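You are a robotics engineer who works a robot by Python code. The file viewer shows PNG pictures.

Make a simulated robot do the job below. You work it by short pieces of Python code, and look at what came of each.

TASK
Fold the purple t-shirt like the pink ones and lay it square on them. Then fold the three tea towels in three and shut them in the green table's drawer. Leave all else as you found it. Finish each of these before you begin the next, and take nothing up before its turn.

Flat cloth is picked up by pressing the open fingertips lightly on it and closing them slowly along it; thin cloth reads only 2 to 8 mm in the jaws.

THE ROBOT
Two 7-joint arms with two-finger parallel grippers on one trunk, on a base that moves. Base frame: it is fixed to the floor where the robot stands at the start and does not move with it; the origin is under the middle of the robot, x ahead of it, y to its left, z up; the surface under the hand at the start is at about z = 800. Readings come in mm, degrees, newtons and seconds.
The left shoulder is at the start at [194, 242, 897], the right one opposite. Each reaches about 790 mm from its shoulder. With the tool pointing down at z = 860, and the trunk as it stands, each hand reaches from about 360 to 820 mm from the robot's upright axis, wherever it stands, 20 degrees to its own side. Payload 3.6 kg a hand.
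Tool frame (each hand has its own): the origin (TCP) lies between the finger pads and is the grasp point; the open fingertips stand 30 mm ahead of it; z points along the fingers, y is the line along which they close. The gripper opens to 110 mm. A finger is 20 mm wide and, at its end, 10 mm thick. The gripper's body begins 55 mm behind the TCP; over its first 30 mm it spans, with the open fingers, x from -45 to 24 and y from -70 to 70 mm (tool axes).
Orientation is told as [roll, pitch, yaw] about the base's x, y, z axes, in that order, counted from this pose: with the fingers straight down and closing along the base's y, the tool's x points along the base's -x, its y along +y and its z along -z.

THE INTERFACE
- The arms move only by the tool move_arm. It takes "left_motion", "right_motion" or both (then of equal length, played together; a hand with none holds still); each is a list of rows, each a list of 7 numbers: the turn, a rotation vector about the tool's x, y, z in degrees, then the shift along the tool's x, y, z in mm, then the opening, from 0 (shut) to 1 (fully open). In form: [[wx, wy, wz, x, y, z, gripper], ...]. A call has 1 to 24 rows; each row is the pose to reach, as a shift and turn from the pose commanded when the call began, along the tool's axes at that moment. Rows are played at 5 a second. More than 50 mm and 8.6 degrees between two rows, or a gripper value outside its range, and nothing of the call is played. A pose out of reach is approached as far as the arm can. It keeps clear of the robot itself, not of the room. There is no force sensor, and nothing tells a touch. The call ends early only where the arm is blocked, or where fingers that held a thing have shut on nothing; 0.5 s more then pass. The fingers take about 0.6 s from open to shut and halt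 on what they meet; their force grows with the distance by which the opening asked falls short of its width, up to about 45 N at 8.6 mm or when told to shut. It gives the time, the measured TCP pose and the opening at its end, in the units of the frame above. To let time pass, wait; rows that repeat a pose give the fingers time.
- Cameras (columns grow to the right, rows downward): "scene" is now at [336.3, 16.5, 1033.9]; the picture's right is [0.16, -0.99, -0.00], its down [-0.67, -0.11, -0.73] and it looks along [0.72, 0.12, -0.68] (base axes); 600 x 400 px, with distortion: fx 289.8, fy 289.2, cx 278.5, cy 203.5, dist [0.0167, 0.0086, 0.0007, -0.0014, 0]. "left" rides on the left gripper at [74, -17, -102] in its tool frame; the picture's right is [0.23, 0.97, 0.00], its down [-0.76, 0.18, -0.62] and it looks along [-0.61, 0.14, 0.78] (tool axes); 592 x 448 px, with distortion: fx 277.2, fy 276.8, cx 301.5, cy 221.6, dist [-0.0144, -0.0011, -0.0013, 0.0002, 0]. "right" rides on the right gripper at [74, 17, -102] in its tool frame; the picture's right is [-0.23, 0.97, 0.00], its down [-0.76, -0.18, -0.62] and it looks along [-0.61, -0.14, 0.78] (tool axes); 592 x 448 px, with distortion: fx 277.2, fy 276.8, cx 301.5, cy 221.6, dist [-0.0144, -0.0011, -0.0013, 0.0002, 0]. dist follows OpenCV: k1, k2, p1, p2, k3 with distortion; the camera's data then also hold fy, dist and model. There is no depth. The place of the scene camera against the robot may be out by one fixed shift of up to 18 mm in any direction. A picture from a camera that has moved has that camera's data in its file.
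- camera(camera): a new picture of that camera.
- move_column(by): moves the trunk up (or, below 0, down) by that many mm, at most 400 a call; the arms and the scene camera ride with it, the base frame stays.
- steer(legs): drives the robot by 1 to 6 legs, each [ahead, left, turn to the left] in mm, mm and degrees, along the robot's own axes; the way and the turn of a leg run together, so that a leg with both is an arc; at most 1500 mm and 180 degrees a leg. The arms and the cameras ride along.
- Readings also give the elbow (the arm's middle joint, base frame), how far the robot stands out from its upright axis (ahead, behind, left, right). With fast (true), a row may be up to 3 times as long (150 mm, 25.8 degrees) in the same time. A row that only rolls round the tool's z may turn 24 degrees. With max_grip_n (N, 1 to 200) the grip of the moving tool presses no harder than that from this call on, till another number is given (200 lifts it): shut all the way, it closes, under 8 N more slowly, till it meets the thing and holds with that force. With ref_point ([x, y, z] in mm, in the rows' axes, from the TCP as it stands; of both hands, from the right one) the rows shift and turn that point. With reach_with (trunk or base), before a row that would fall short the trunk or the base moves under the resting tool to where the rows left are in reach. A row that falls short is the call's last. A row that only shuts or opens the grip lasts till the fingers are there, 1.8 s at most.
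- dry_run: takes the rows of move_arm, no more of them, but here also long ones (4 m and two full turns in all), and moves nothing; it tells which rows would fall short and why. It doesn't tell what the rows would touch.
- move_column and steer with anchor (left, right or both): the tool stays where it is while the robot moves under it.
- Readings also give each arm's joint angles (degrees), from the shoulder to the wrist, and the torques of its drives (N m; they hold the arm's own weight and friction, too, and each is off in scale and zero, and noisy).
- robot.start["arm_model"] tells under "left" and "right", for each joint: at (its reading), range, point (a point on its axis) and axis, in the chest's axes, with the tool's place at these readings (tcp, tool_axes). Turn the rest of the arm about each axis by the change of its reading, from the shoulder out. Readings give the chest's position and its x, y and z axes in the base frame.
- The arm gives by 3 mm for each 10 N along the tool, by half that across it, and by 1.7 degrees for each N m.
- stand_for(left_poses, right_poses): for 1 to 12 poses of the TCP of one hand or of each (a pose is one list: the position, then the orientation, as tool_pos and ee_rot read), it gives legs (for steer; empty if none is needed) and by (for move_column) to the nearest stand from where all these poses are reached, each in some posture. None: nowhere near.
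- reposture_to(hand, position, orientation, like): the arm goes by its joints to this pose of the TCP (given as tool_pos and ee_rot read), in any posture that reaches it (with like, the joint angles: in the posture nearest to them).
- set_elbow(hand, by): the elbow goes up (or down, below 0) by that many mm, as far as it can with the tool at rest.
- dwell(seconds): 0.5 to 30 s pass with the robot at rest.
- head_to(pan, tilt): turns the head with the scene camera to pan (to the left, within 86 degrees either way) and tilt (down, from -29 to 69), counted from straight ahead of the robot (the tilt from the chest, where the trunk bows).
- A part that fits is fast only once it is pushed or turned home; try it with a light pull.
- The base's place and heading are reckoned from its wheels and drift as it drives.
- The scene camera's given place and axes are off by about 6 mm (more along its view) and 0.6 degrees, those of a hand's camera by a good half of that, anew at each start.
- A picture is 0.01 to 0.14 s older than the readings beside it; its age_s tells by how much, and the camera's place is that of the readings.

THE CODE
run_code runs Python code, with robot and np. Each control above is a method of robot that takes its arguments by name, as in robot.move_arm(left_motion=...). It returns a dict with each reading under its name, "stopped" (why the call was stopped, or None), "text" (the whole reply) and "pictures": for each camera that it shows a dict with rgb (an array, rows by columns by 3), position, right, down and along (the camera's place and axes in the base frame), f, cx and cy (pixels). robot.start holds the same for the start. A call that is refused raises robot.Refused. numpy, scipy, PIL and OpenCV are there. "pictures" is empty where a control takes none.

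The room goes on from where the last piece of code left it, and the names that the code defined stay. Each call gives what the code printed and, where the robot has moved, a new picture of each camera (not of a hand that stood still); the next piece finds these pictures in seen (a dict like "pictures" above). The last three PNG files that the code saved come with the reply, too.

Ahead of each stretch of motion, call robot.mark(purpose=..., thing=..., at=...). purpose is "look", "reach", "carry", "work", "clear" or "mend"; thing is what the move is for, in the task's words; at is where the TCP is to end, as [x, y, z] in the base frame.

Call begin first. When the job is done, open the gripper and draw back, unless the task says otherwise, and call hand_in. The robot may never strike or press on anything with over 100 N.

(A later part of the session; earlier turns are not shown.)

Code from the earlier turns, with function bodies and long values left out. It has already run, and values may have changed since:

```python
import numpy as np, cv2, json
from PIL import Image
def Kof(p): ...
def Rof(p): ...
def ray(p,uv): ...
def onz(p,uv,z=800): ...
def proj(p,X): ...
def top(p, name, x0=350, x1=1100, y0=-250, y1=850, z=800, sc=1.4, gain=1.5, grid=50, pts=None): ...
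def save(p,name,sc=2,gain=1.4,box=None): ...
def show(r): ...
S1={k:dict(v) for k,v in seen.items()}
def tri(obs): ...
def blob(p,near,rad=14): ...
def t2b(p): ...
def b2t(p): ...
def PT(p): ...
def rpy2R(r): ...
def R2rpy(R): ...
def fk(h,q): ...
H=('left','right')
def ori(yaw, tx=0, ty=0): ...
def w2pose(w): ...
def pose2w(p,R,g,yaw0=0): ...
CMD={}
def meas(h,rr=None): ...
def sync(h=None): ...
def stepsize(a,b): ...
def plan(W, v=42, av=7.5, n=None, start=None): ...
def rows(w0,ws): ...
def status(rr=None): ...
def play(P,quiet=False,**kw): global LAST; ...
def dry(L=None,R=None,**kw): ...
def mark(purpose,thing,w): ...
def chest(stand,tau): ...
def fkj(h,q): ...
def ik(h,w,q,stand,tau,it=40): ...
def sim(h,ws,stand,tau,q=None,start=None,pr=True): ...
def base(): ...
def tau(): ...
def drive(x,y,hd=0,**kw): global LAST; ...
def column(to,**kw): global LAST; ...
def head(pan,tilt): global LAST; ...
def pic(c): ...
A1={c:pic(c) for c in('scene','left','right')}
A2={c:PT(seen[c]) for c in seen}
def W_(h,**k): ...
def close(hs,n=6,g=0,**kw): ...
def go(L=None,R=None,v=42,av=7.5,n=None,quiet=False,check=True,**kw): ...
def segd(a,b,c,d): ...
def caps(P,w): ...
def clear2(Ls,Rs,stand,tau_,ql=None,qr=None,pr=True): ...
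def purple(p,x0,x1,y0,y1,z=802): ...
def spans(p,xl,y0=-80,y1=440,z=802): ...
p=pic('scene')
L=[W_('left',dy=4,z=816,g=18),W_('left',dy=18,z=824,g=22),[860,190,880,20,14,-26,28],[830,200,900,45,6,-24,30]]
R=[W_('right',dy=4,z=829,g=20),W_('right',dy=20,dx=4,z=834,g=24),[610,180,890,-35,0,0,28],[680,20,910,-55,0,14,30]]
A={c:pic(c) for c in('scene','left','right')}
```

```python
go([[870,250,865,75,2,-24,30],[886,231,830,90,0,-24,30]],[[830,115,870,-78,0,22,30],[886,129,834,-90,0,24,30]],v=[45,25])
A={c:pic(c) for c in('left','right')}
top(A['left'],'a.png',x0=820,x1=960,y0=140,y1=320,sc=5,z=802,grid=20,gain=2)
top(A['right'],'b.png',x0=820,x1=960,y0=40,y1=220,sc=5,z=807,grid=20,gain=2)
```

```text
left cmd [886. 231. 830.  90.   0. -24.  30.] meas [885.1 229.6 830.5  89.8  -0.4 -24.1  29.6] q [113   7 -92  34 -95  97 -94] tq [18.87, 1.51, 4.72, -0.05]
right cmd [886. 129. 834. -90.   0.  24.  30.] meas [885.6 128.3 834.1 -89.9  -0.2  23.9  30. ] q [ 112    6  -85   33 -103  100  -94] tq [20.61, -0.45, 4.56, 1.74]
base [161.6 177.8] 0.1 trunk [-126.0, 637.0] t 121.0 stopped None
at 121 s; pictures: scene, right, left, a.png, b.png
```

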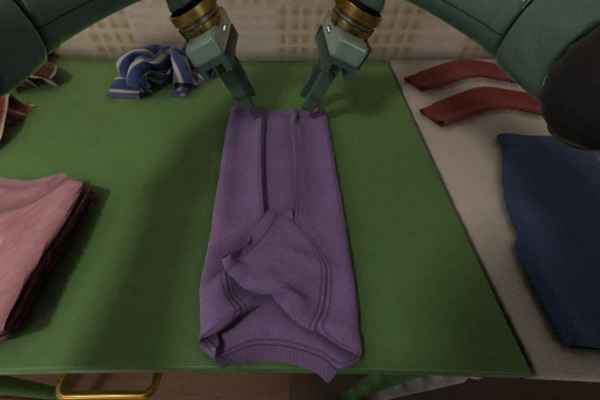

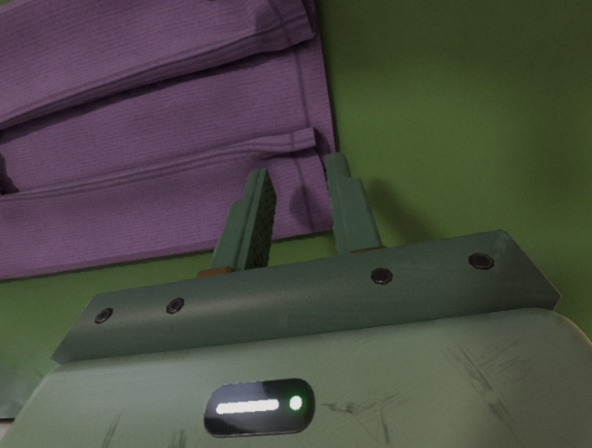

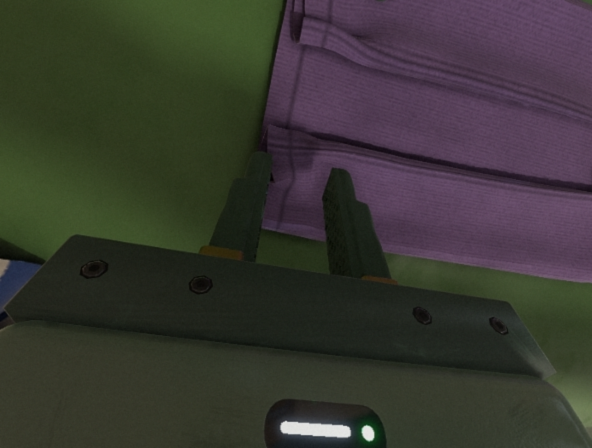

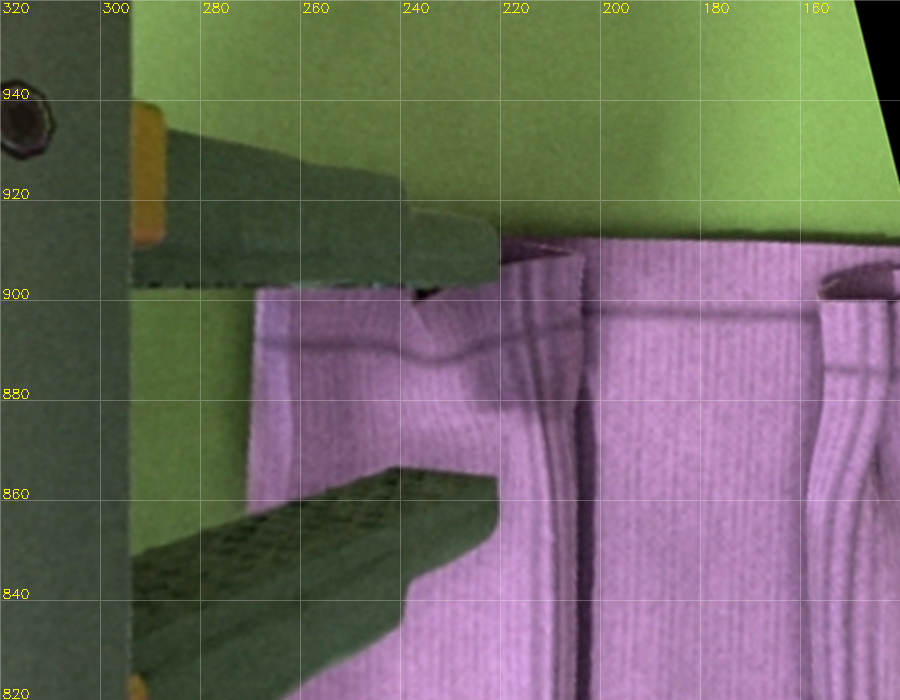

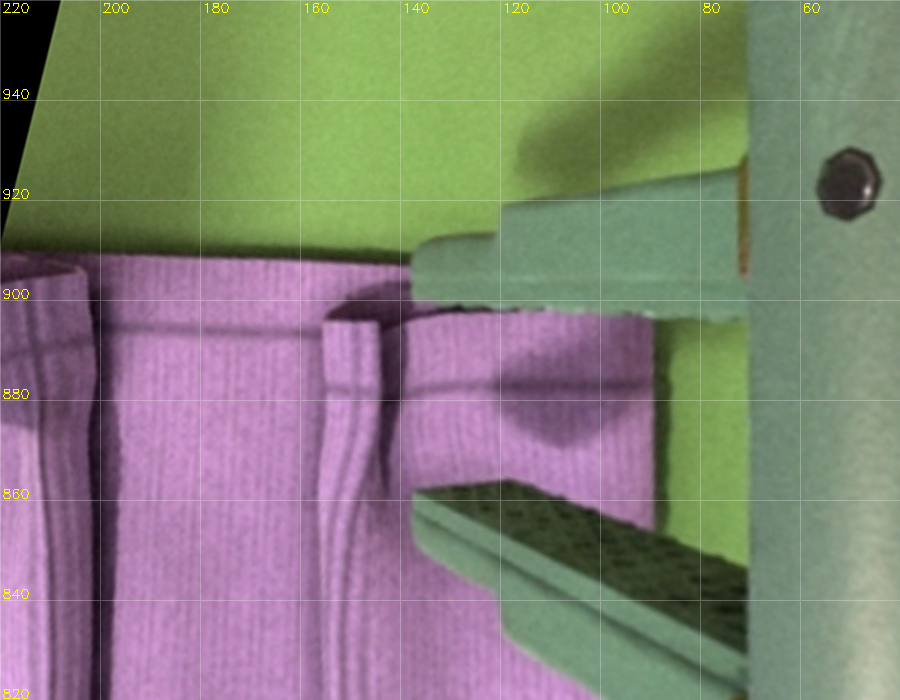

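```python
go([[882,231,815,90,0,-24,36],[882,231,800.5,90,0,-24,36]],[[875,129,820,-90,0,24,36],[875,129,805.5,-90,0,24,36]],v=[20,10])
mark('work','purple t-shirt',CMD['left'])
close(H,n=5)
```

```text
left cmd [882.  231.  800.5  90.    0.  -24.   36. ] meas [882.4 230.6 801.5  89.7   0.1 -24.1  35.7] q [110   9 -91  38 -95  92 -91] tq [18.2, 0.07, 4.36, -0.35]
right cmd [875.  129.  805.5 -90.    0.   24.   36. ] meas [874.7 128.1 806.8 -89.8  -0.1  24.   35.9] q [ 108   10  -85   42 -103   95  -88] tq [18.0, 0.08, 4.21, 1.98]
base [161.6 177.8] 0.1 trunk [-126.0, 637.0] t 121.9 stopped None
left cmd [882.  231.  800.5  90.    0.  -24.    0. ] meas [882.3 230.6 801.2  89.8  -0.1 -24.2   2.3] q [110   9 -92  38 -95  93 -91] tq [18.66, 0.51, 5.04, -0.23]
right cmd [875.  129.  805.5 -90.    0.   24.    0. ] meas [874.9 128.  806.7 -90.2   0.1  24.1   2.5] q [ 108   10  -85   43 -103   95  -88] tq [18.73, -0.57, 4.52, 1.5]
base [161.5 177.7] 0.1 trunk [-126.0, 637.0] t 124.1 stopped None
at 124 s; pictures: scene, right, left
```

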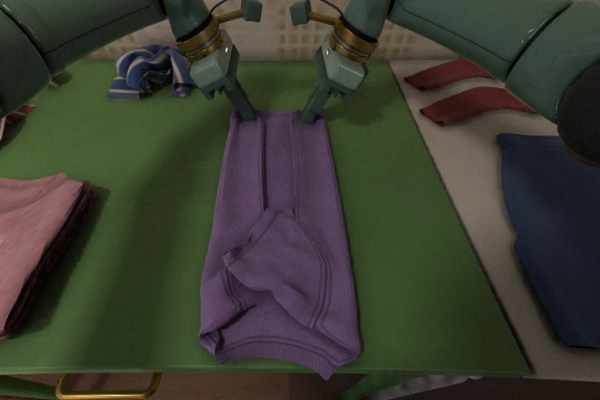

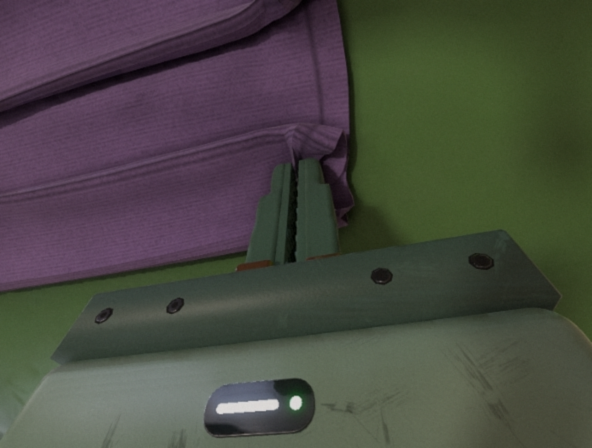

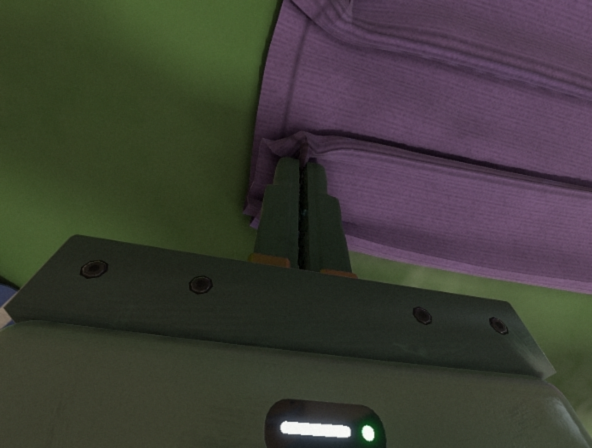

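```python
mark('work','purple t-shirt',[520,231,860])
go([[870,232,825,90,2,-24,0],[820,233,872,90,6,-24,0]],[[864,128,830,-90,2,24,0],[816,127,877,-90,6,24,0]],v=22)
```

```text
left cmd [820. 233. 872.  90.   6. -24.   0.] meas [820.1 233.  871.9  90.1   6.  -23.9   2.3] q [ 117   26  -89   77 -100   87  -65] tq [16.57, -0.03, 7.56, -0.65]
right cmd [816. 127. 877. -90.   6.  24.   0.] meas [816.  126.2 876.8 -90.2   6.1  23.9   2.5] q [ 113   25  -82   78 -107   92  -65] tq [18.42, -0.89, 7.1, 1.39]
base [161.5 177.7] 0.1 trunk [-126.0, 637.0] t 125.9 stopped None
at 126 s; pictures: scene, right, left
```

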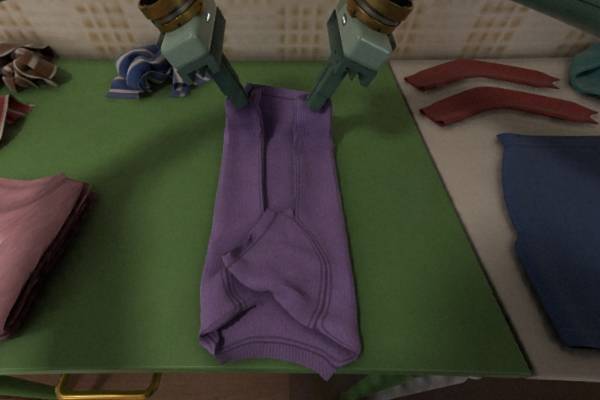

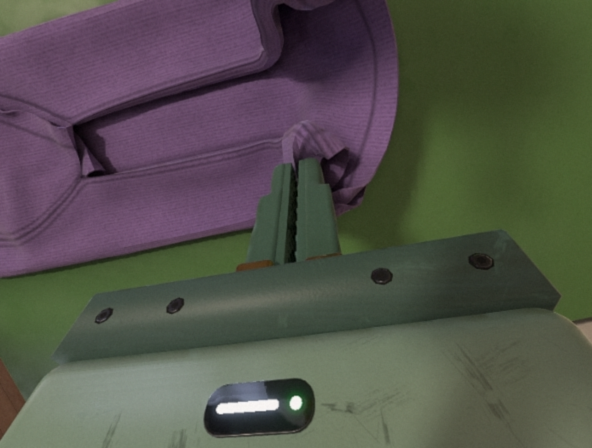

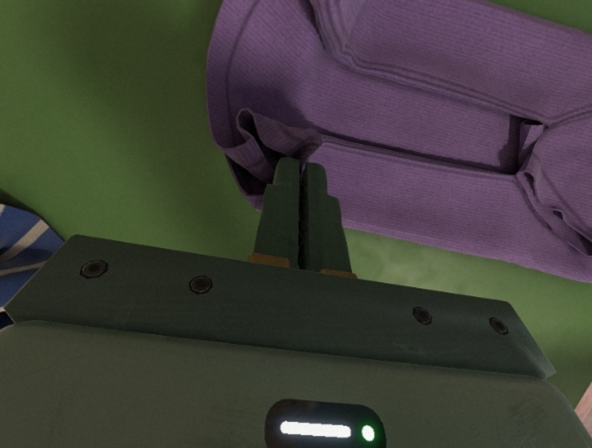

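```python
go([[745,234,935,90,14,-24,0],[675,234,970,90,20,-24,0]],[[741,126,940,-90,14,24,0],[671,126,975,-90,20,24,0]],v=24,quiet=True)
drive(62,178,anchor='both')
go([[595,234,895,90,26,-24,0],[528,234,834,90,30,-24,0]],[[591,126,900,-90,26,24,0],[524,126,839,-90,30,24,0]],v=22)
A={c:pic(c) for c in('scene','left','right')}
top(A['scene'],'c.png',x0=420,x1=800,y0=0,y1=360,sc=3,z=812,gain=1.7,grid=20)
```

```text
left cmd [675. 234. 970.  90.  20. -24.   0.] meas [675.2 231.9 969.3  89.9  20.1 -24.    2.3] q [ 127   34  -84   99 -108   86  -47] tq [14.96, -0.27, 7.76, -1.73]
right cmd [671. 126. 975. -90.  20.  24.   0.] meas [670.9 124.3 974.5 -90.3  20.2  23.8   2.5] q [ 122   32  -76   99 -115   94  -49] tq [16.74, -1.05, 7.19, 0.23]
base [ 61.  178.2] -0.6 trunk [-127.0, 636.0] t 131.4 stopped None
NOT MOVED: left hand would fall short: row 11 (row 11: joint 4 at its end (1 is at the shoulder); short by 5.0 mm and 0.0 degrees; the last pose is in reach with the trunk moved by 50.0 mm; with reach_with the robot looks for a place from which the rows are in reach)
right hand would fall short: row 11 (row 11: joint 4 at its end (1 is at the shoulder); short by 6.0 mm and 0.0 degrees; the last pose is in reach with the trunk moved by 50.0 mm; with reach_with the robot looks for a place from which the rows are in reach)
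{'left': array([[661.7, 234. , 957.4,  90. ,  21.1, -24. ,   0. ],
       [648.4, 234. , 944.8,  90. ,  22.1, -24. ,   0. ],
       [635.1, 234. , 932.3,  90. ,  23.2, -24. ,   0. ],
       [621.7, 234. , 919.8,  90. ,  24.1, -24. ,   0. ],
       [608.4, 234. , 907.4,  90. ,  25.1, -24. ,   0. ],
       [595. , 234. , 895. ,  90. ,  26. , -24. ,   0. ],
       [581.6, 234. , 882.7,  90. ,  26.9, -24. ,   0. ],
       [568.2, 234. , 870.4,  90. ,  27.7, -24. ,   0. ],
       [554.8, 234. , 858.2,  90. ,  28.5, -24. ,   0. ],
       [541.4, 234. , 846.1,  90. ,  29.3, -24. ,   0. ],
       [528. , 234. , 834. ,  90. ,  30. , -24. ,   0. ]]), 'right': array([[657.7, 126. , 962.4, -90. ,  21.1,  24. ,   0. ],
       [644.4, 126. , 949.8, -90. ,  22.1,  24. ,   0. ],
       [631.1, 126. , 937.3, -90. ,  23.2,  24. ,   0. ],
       [617.7, 126. , 924.8, -90. ,  24.1,  24. ,   0. ],
       [604.4, 126. , 912.4, -90. ,  25.1,  24. ,   0. ],
       [591. , 126. , 900. , -90. ,  26. ,  24. ,   0. ],
       [577.6, 126. , 887.7, -90. ,  26.9,  24. ,   0. ],
       [564.2, 126. , 875.4, -90. ,  27.7,  24. ,   0. ],
       [550.8, 126. , 863.2, -90. ,  28.5,  24. ,   0. ],
       [537.4, 126. , 851.1, -90. ,  29.3,  24. ,   0. ],
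       [524. , 126. , 839. , -90. ,  30. ,  24. ,   0. ]])}
Traceback (most recent call last):
  File "code56", line 4, in <module>
    go([[595,234,895,90,26,-24,0],[528,234,834,90,30,-24,0]],[[591,126,900,-90,26,24,0],[524,126,839,-90,30,24,0]],v=22)
    ~~^^^^^^^^^^^^^^^^^^^^^^^^^^^^^^^^^^^^^^^^^^^^^^^^^^^^^^^^^^^^^^^^^^^^^^^^^^^^^^^^^^^^^^^^^^^^^^^^^^^^^^^^^^^^^^^^^^
  File "code23", line 9, in go
    print('NOT MOVED:',rr['text']); print({h:P[h][ii] for h in P}); raise RuntimeError('dry')
                                                                    ^^^^^^^^^^^^^^^^^^^^^^^^^
RuntimeError: dry
at 132 s; pictures: scene, right, left
```

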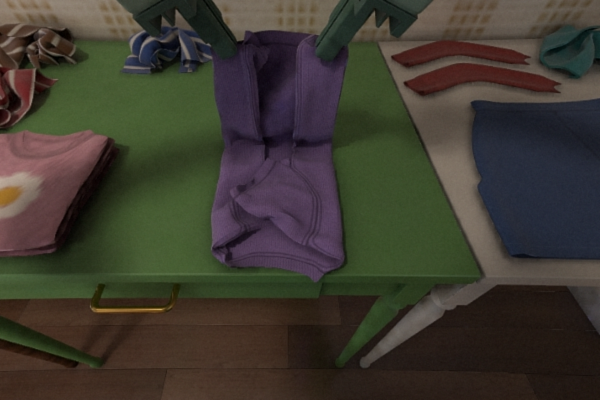

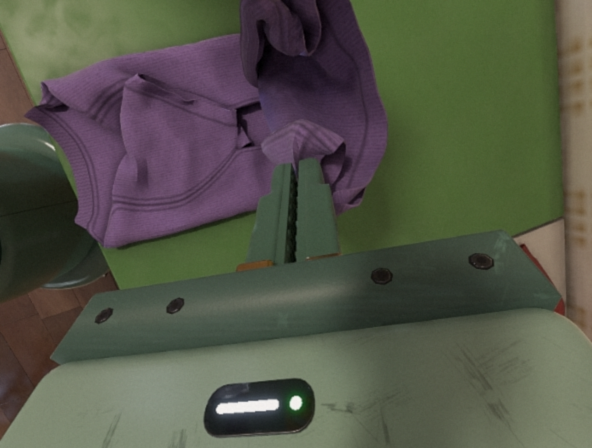

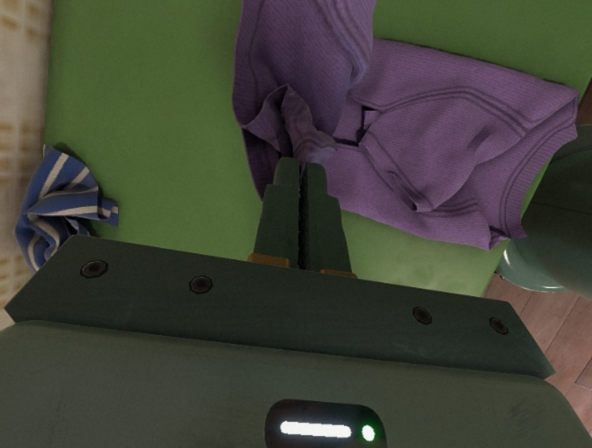

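```python
go([[595,233,895,90,24,-24,0],[526,233,832,90,25,-24,0]],[[591,125,900,-90,24,24,0],[522,125,837,-90,25,24,0]],v=22)
A={c:pic(c) for c in('scene','left','right')}
top(A['scene'],'c.png',x0=420,x1=800,y0=0,y1=360,sc=3,z=812,gain=1.7,grid=20)
```

```text
left cmd [526. 233. 832.  90.  25. -24.   0.] meas [526.3 231.4 831.4  89.6  24.8 -23.8   2.3] q [ 114   42  -93  142 -141   82   -8] tq [11.13, -0.11, 6.37, -0.82]
right cmd [522. 125. 837. -90.  25.  24.   0.] meas [521.3 123.8 836.8 -90.3  25.1  23.9   2.5] q [ 107   41  -84  142 -144   90  -12] tq [11.42, -0.08, 6.02, 1.1]
base [ 61.1 178.2] -0.6 trunk [-127.0, 636.0] t 134.3 stopped None
at 134 s; pictures: scene, right, left, c.png
```

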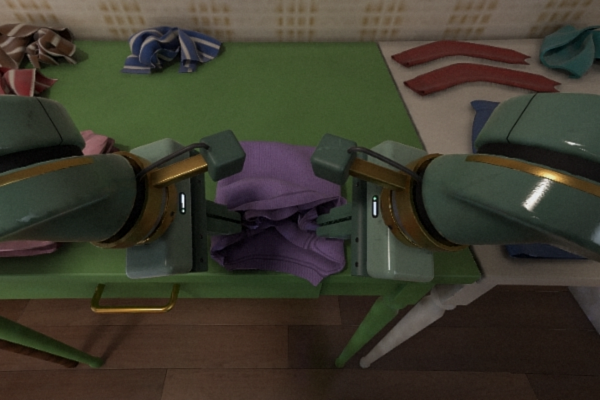

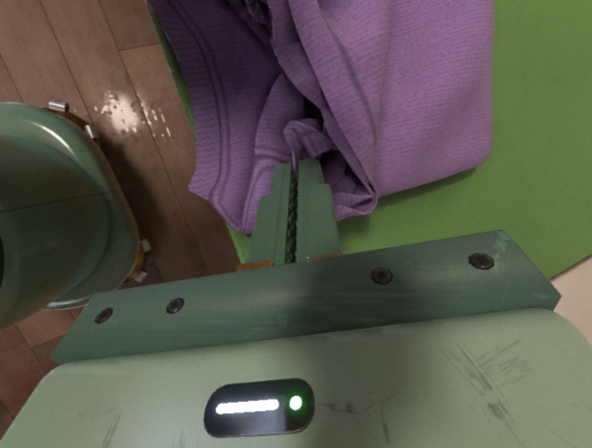

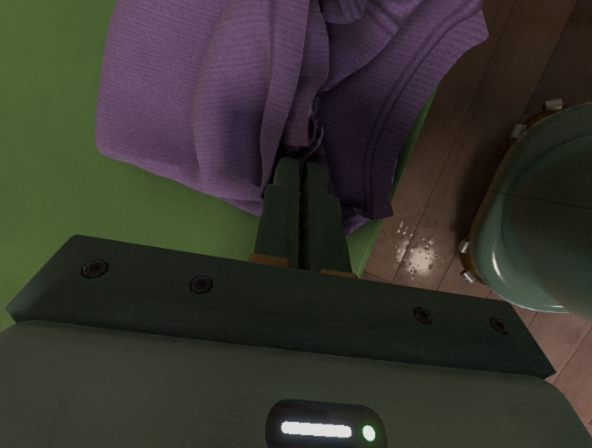

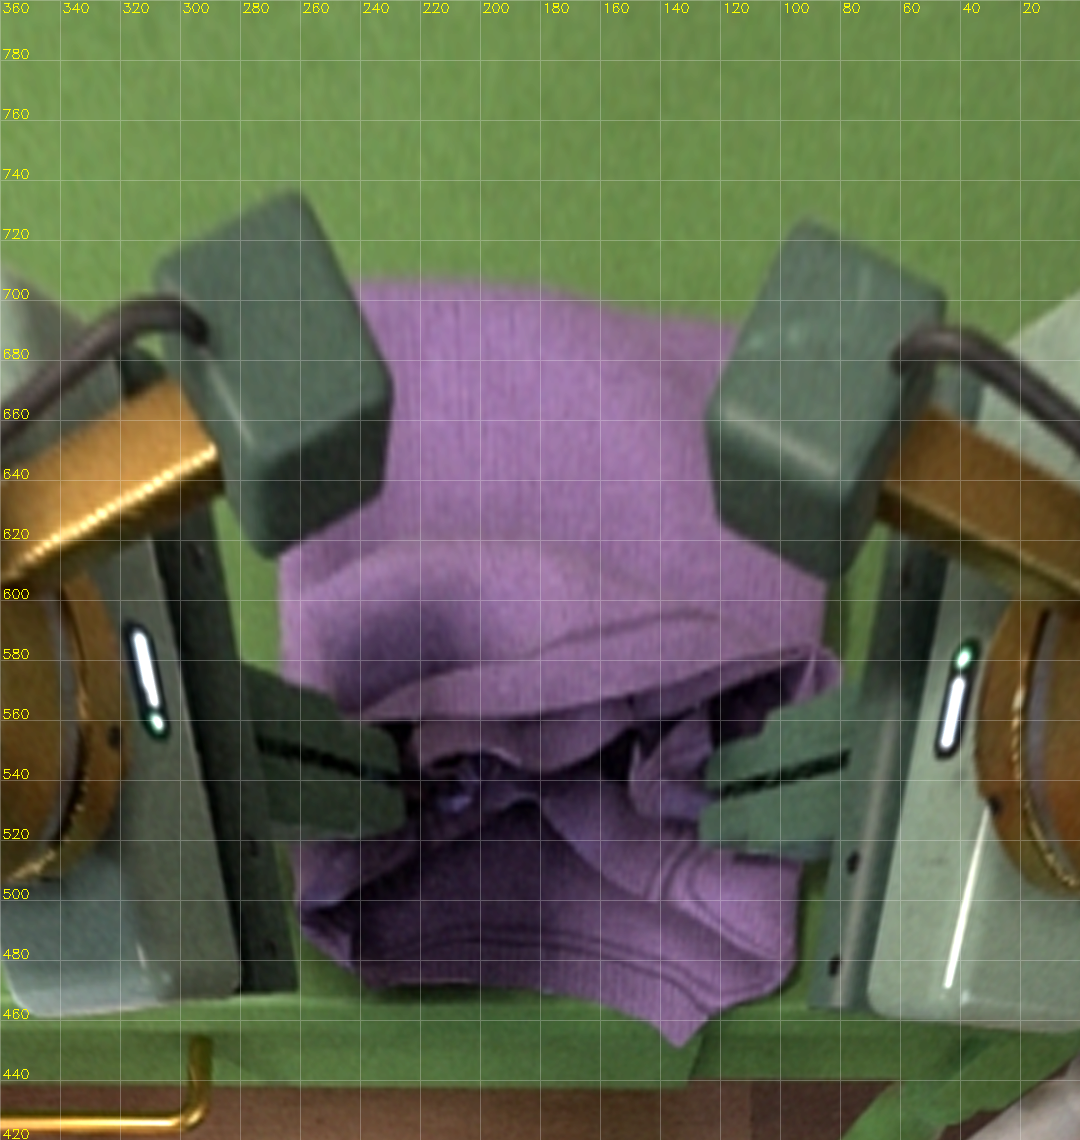

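```python
save(A['left'],'a.png',3.4,gain=1.9,box=(80,0,420,280));save(A['right'],'b.png',3.4,gain=1.6,box=(170,0,510,280))
for uv in [(97,150),(110,30)]: print(onz(A['left'],uv,808))
for uv in [(490,160),(494,10)]: print(onz(A['right'],uv,812))
print(onz(A['right'],(190,187),802),onz(A['left'],(489,38),797))
```

```text
[709.3 264.4 808. ]
[710.7 174.  808. ]
[687.4  85.7 812. ]
[712.9 193.  812. ]
[464.8 137.9 802. ] [461.2 133.7 797. ]
at 134 s; pictures: a.png, b.png
```

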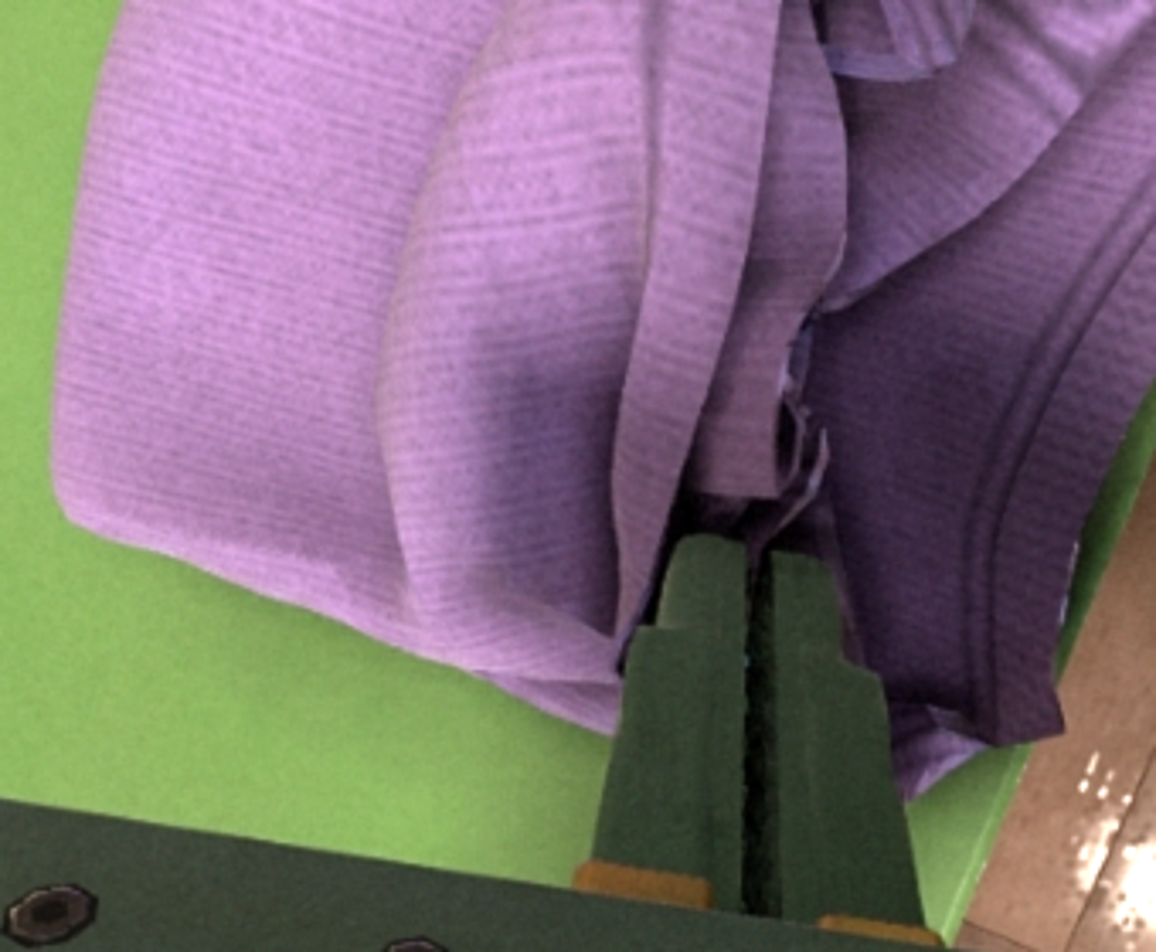

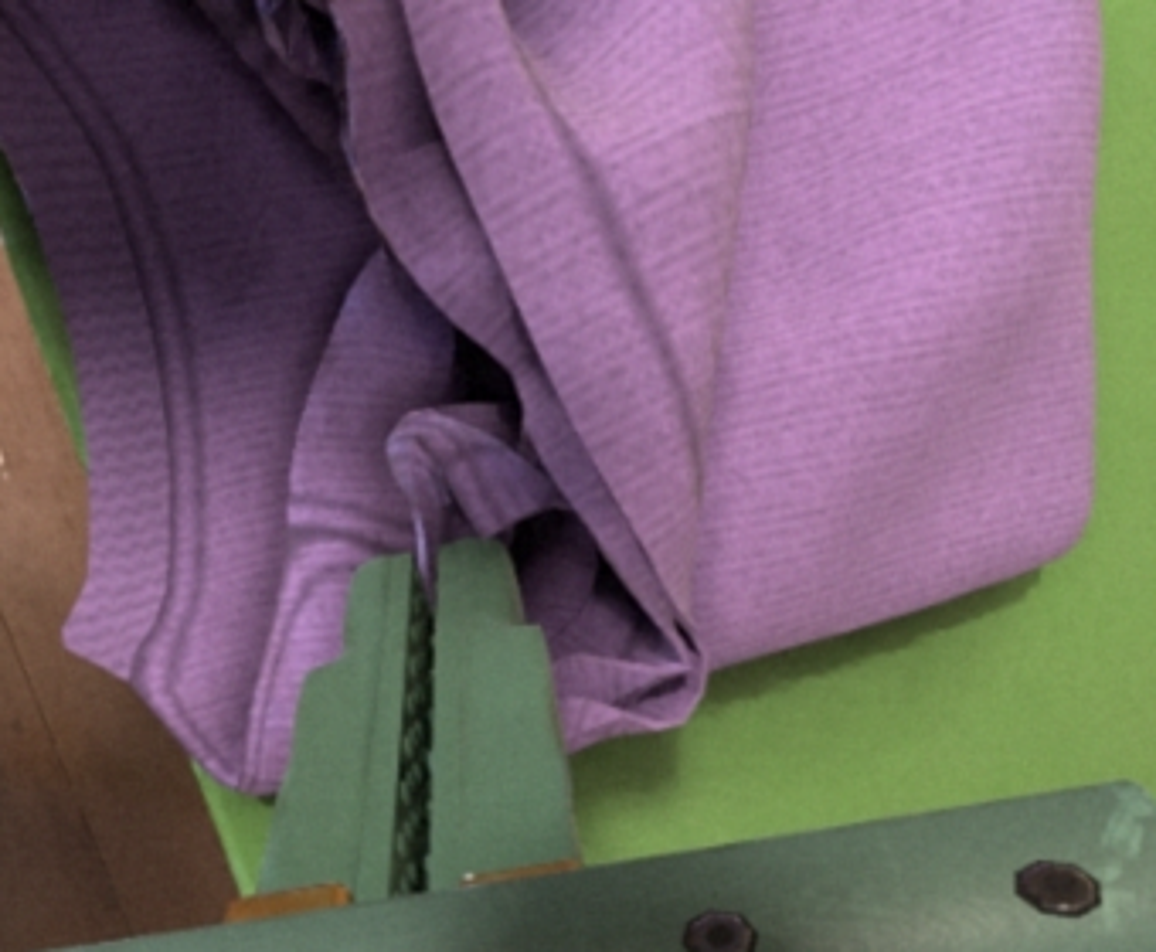

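```python
column(215,anchor='both')
mark('work','purple t-shirt',[487,233,860])
go([[520,233,868,90,26,-24,0],[497,233,872,90,28,-24,0],[486,233,832,90,28,-24,0]],[[518,125,873,-90,26,24,0],[503,125,877,-90,28,24,0],[494,125,837,-90,28,24,0]],v=20)
A={c:pic(c) for c in('scene','left','right')}
top(A['scene'],'c.png',x0=420,x1=800,y0=0,y1=360,sc=3,z=815,gain=1.7,grid=20)
```

```text
left cmd [526. 233. 832.  90.  25. -24.   0.] meas [526.2 231.8 830.5  89.8  25.  -24.    2.3] q [  98   41 -103  132 -153   70   -7] tq [12.2, 1.42, 6.95, 1.67]
right cmd [522. 125. 837. -90.  25.  24.   0.] meas [521.8 124.  836.1 -90.3  25.1  23.9   2.5] q [  91   41  -94  132 -155   77  -13] tq [13.22, 0.41, 6.68, 3.09]
base [ 61.1 178.2] -0.6 trunk [-215.0, 548.0] t 136.5 stopped None
NOT MOVED: left hand would fall short: row 7 (row 7: joint 5 at its end (1 is at the shoulder); short by 7.0 mm and 0.0 degrees; another posture of the arm reaches the last pose; with reach_with the robot looks for a place from which the rows are in reach)
{'left': array([[524.2, 233. , 855.6,  90. ,  25.4, -24. ,   0. ],
       [520. , 233. , 868. ,  90. ,  26. , -24. ,   0. ],
       [508.8, 233. , 870.9,  90. ,  27.2, -24. ,   0. ],
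       [497. , 233. , 872. ,  90. ,  28. , -24. ,   0. ],
       [491.6, 233. , 866.6,  90. ,  28. , -24. ,   0. ],
       [487.6, 233. , 852.4,  90. ,  28. , -24. ,   0. ],
       [486. , 233. , 832. ,  90. ,  28. , -24. ,   0. ]]), 'right': array([[520.8, 125. , 860.6, -90. ,  25.4,  24. ,   0. ],
       [518. , 125. , 873. , -90. ,  26. ,  24. ,   0. ],
       [510.8, 125. , 875.9, -90. ,  27.2,  24. ,   0. ],
       [503. , 125. , 877. , -90. ,  28. ,  24. ,   0. ],
       [498.8, 125. , 871.6, -90. ,  28. ,  24. ,   0. ],
       [495.5, 125. , 857.4, -90. ,  28. ,  24. ,   0. ],
       [494. , 125. , 837. , -90. ,  28. ,  24. ,   0. ]])}
Traceback (most recent call last):
  File "code59", line 4, in <module>
    go([[520,233,868,90,26,-24,0],[497,233,872,90,28,-24,0],[486,233,832,90,28,-24,0]],[[518,125,873,-90,26,24,0],[503,125,877,-90,28,24,0],[494,125,837,-90,28,24,0]],v=20)
    ~~^^^^^^^^^^^^^^^^^^^^^^^^^^^^^^^^^^^^^^^^^^^^^^^^^^^^^^^^^^^^^^^^^^^^^^^^^^^^^^^^^^^^^^^^^^^^^^^^^^^^^^^^^^^^^^^^^^^^^^^^^^^^^^^^^^^^^^^^^^^^^^^^^^^^^^^^^^^^^^^^^^^^^^
  File "code23", line 9, in go
    print('NOT MOVED:',rr['text']); print({h:P[h][ii] for h in P}); raise RuntimeError('dry')
                                                                    ^^^^^^^^^^^^^^^^^^^^^^^^^
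RuntimeError: dry
at 137 s; pictures: scene
```

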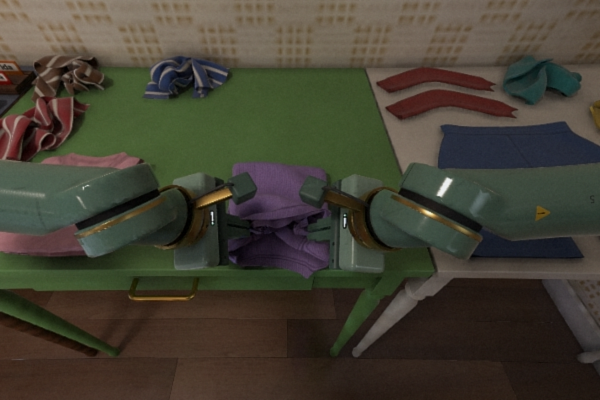

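```python
go([[520,233,868,90,25,-24,0],[497,233,872,90,24,-24,0],[486,233,832,90,22,-24,0]],[[518,125,873,-90,25,24,0],[503,125,877,-90,24,24,0],[494,125,837,-90,22,24,0]],v=20)
A={c:pic(c) for c in('scene','left','right')}
top(A['scene'],'c.png',x0=420,x1=800,y0=0,y1=360,sc=3,z=815,gain=1.7,grid=20)
```

```text
left cmd [486. 233. 832.  90.  22. -24.   0.] meas [485.7 231.9 830.6  89.9  22.1 -24.1   2.3] q [  98   42 -104  138 -154   74   -3] tq [10.56, 1.32, 6.22, 1.75]
right cmd [494. 125. 837. -90.  22.  24.   0.] meas [493.6 123.9 836.2 -90.5  22.4  23.9   2.5] q [  91   42  -94  136 -154   80  -11] tq [11.77, 0.43, 6.15, 2.72]
base [ 61.1 178.2] -0.6 trunk [-215.0, 548.0] t 138.4 stopped None
at 139 s; pictures: scene, right, left, c.png
```

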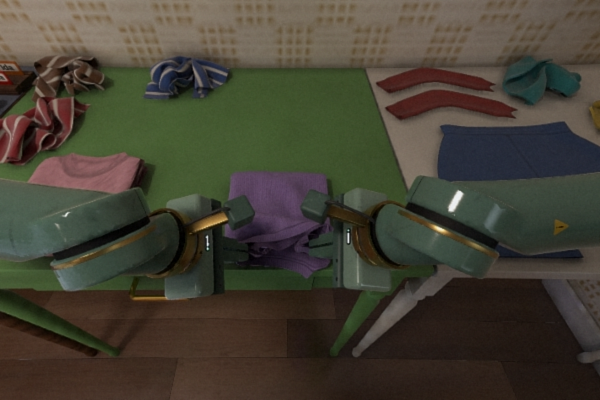

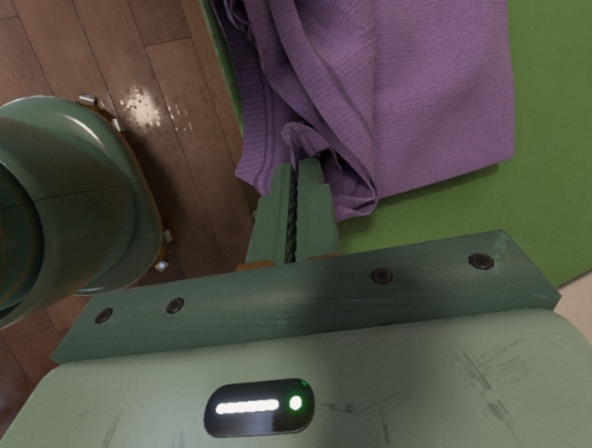

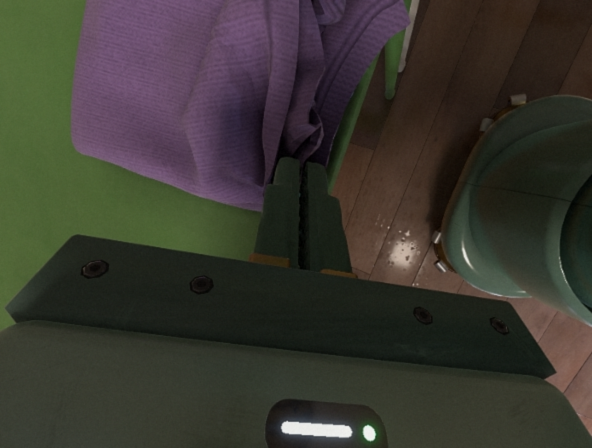

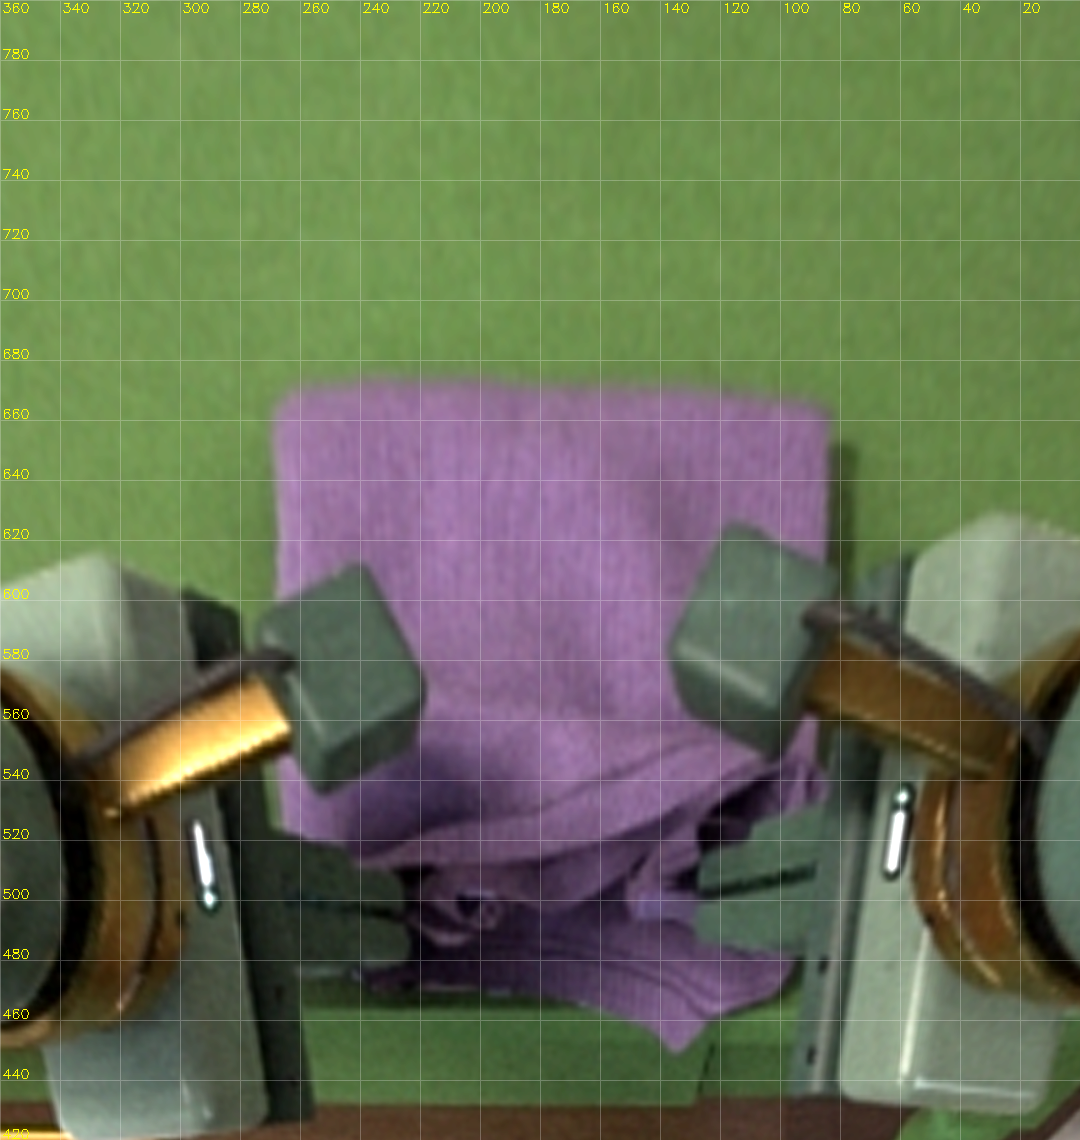

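```python
mark('clear','purple t-shirt',[600,300,930])
L=[W_('left',dx=-7,z=836,tx=20,g=18),[458,246,845,90,14,-24,22],[470,290,885,90,8,-24,28],[590,310,905,90,0,-24,36]]
R=[W_('right',dx=-7,z=841,tx=20,g=18),[462,112,850,-90,14,24,22],[472,68,890,-90,8,24,28],[590,48,910,-90,0,24,36]]
go(L,R,v=[20,18,30,42],n=[2,0,0,0])
A={c:pic(c) for c in('scene','left','right')}
top(A['scene'],'c.png',x0=420,x1=800,y0=0,y1=360,sc=3,z=815,gain=1.7,grid=20)
```

```text
left cmd [590. 310. 905.  90.   0. -24.  36.] meas [589.7 308.1 904.8  89.7  -0.  -23.8  36.5] q [109  46 -96 102 -95  80 -60] tq [14.08, 0.58, 7.76, -0.26]
right cmd [590.  48. 910. -90.   0.  24.  36.] meas [589.1  46.8 910.3 -90.2  -0.   23.9  36.3] q [ 102   45  -85  102 -103   88  -61] tq [14.98, -0.12, 7.53, 1.59]
base [ 61.1 178.2] -0.6 trunk [-215.0, 548.0] t 141.9 stopped None
at 142 s; pictures: scene, right, left, c.png
```

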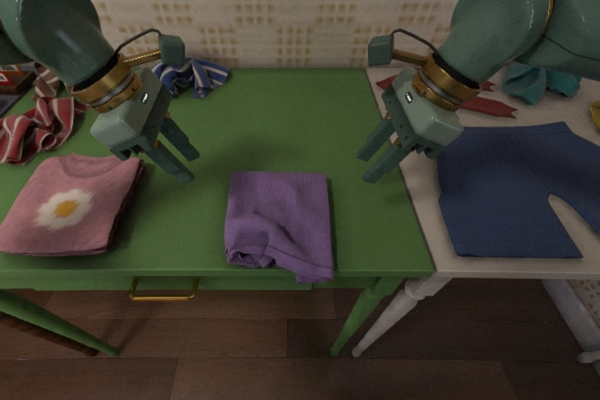

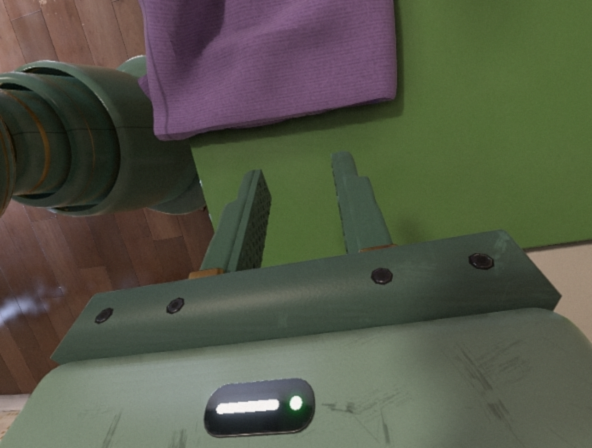

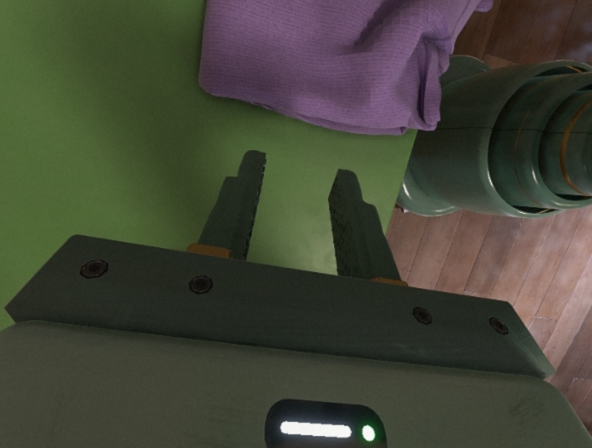

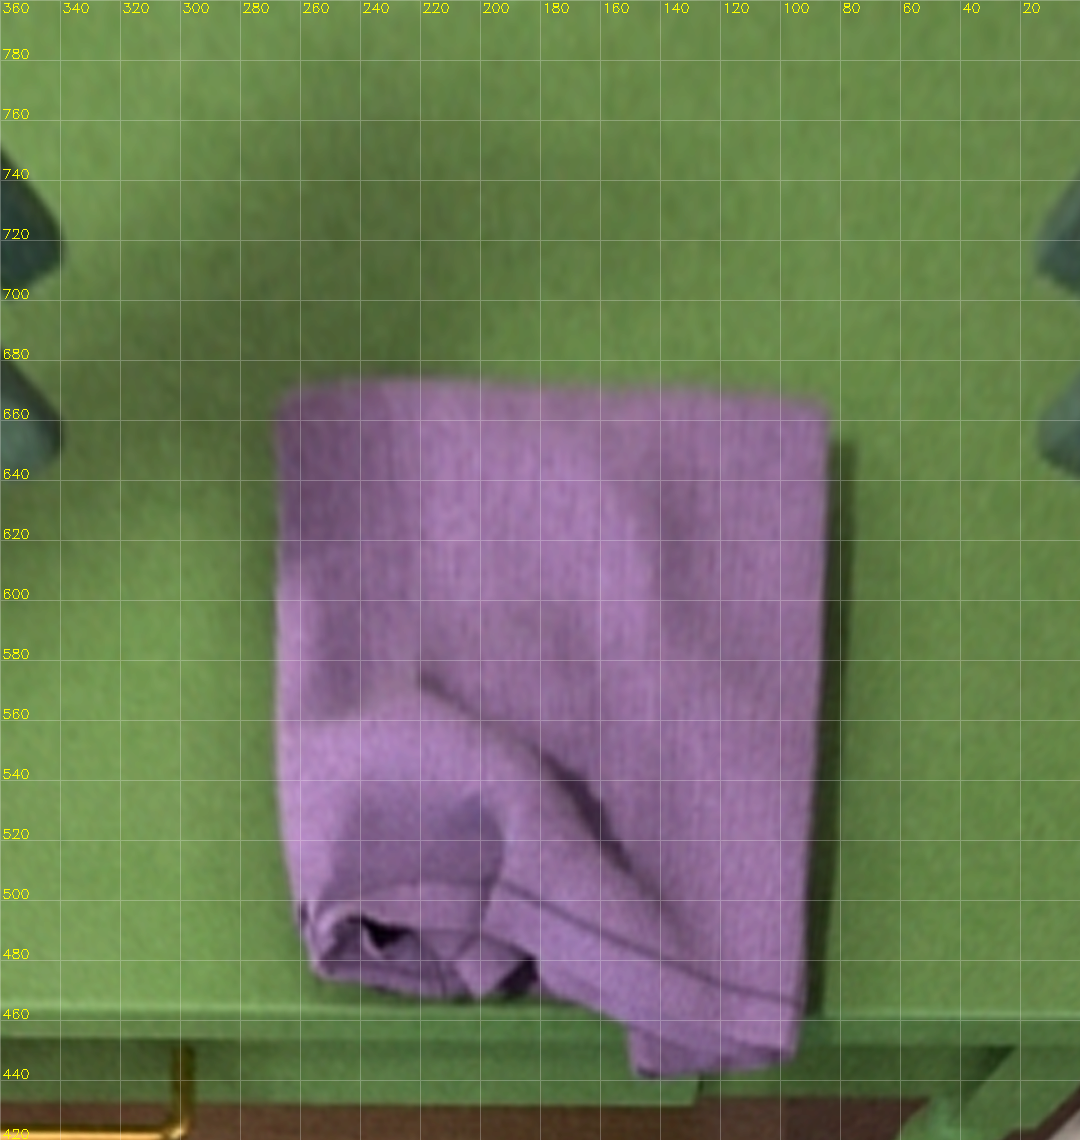

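```python
top(A['left'],'a.png',x0=420,x1=760,y0=120,y1=320,sc=3,z=808,grid=20,gain=2)
top(A['right'],'b.png',x0=420,x1=760,y0=40,y1=240,sc=3,z=812,grid=20,gain=1.6)
# the pink stack, from earlier left-hand views
im1=top(A1['left'],'c.png',x0=460,x1=760,y0=400,y1=660,sc=3,z=833,grid=20,gain=1.2)
im2=top(A2['left'],'c.png',x0=460,x1=760,y0=400,y1=660,sc=3,z=833,grid=20,gain=1.8)
Image.fromarray(np.hstack([im1,im2])).save('c.png')
o=[(A1['left'],blob(A1['left'],(360,108))),(A2['left'],blob(A2['left'],(378,150))),(PT(S1['left']),blob(S1['left'],(356,217)))]
print(tri(o))
```

```text
(array([578.6, 535.3, 818.2]), [1.5, 3.6, 4.1])
at 142 s; pictures: a.png, b.png, c.png
```

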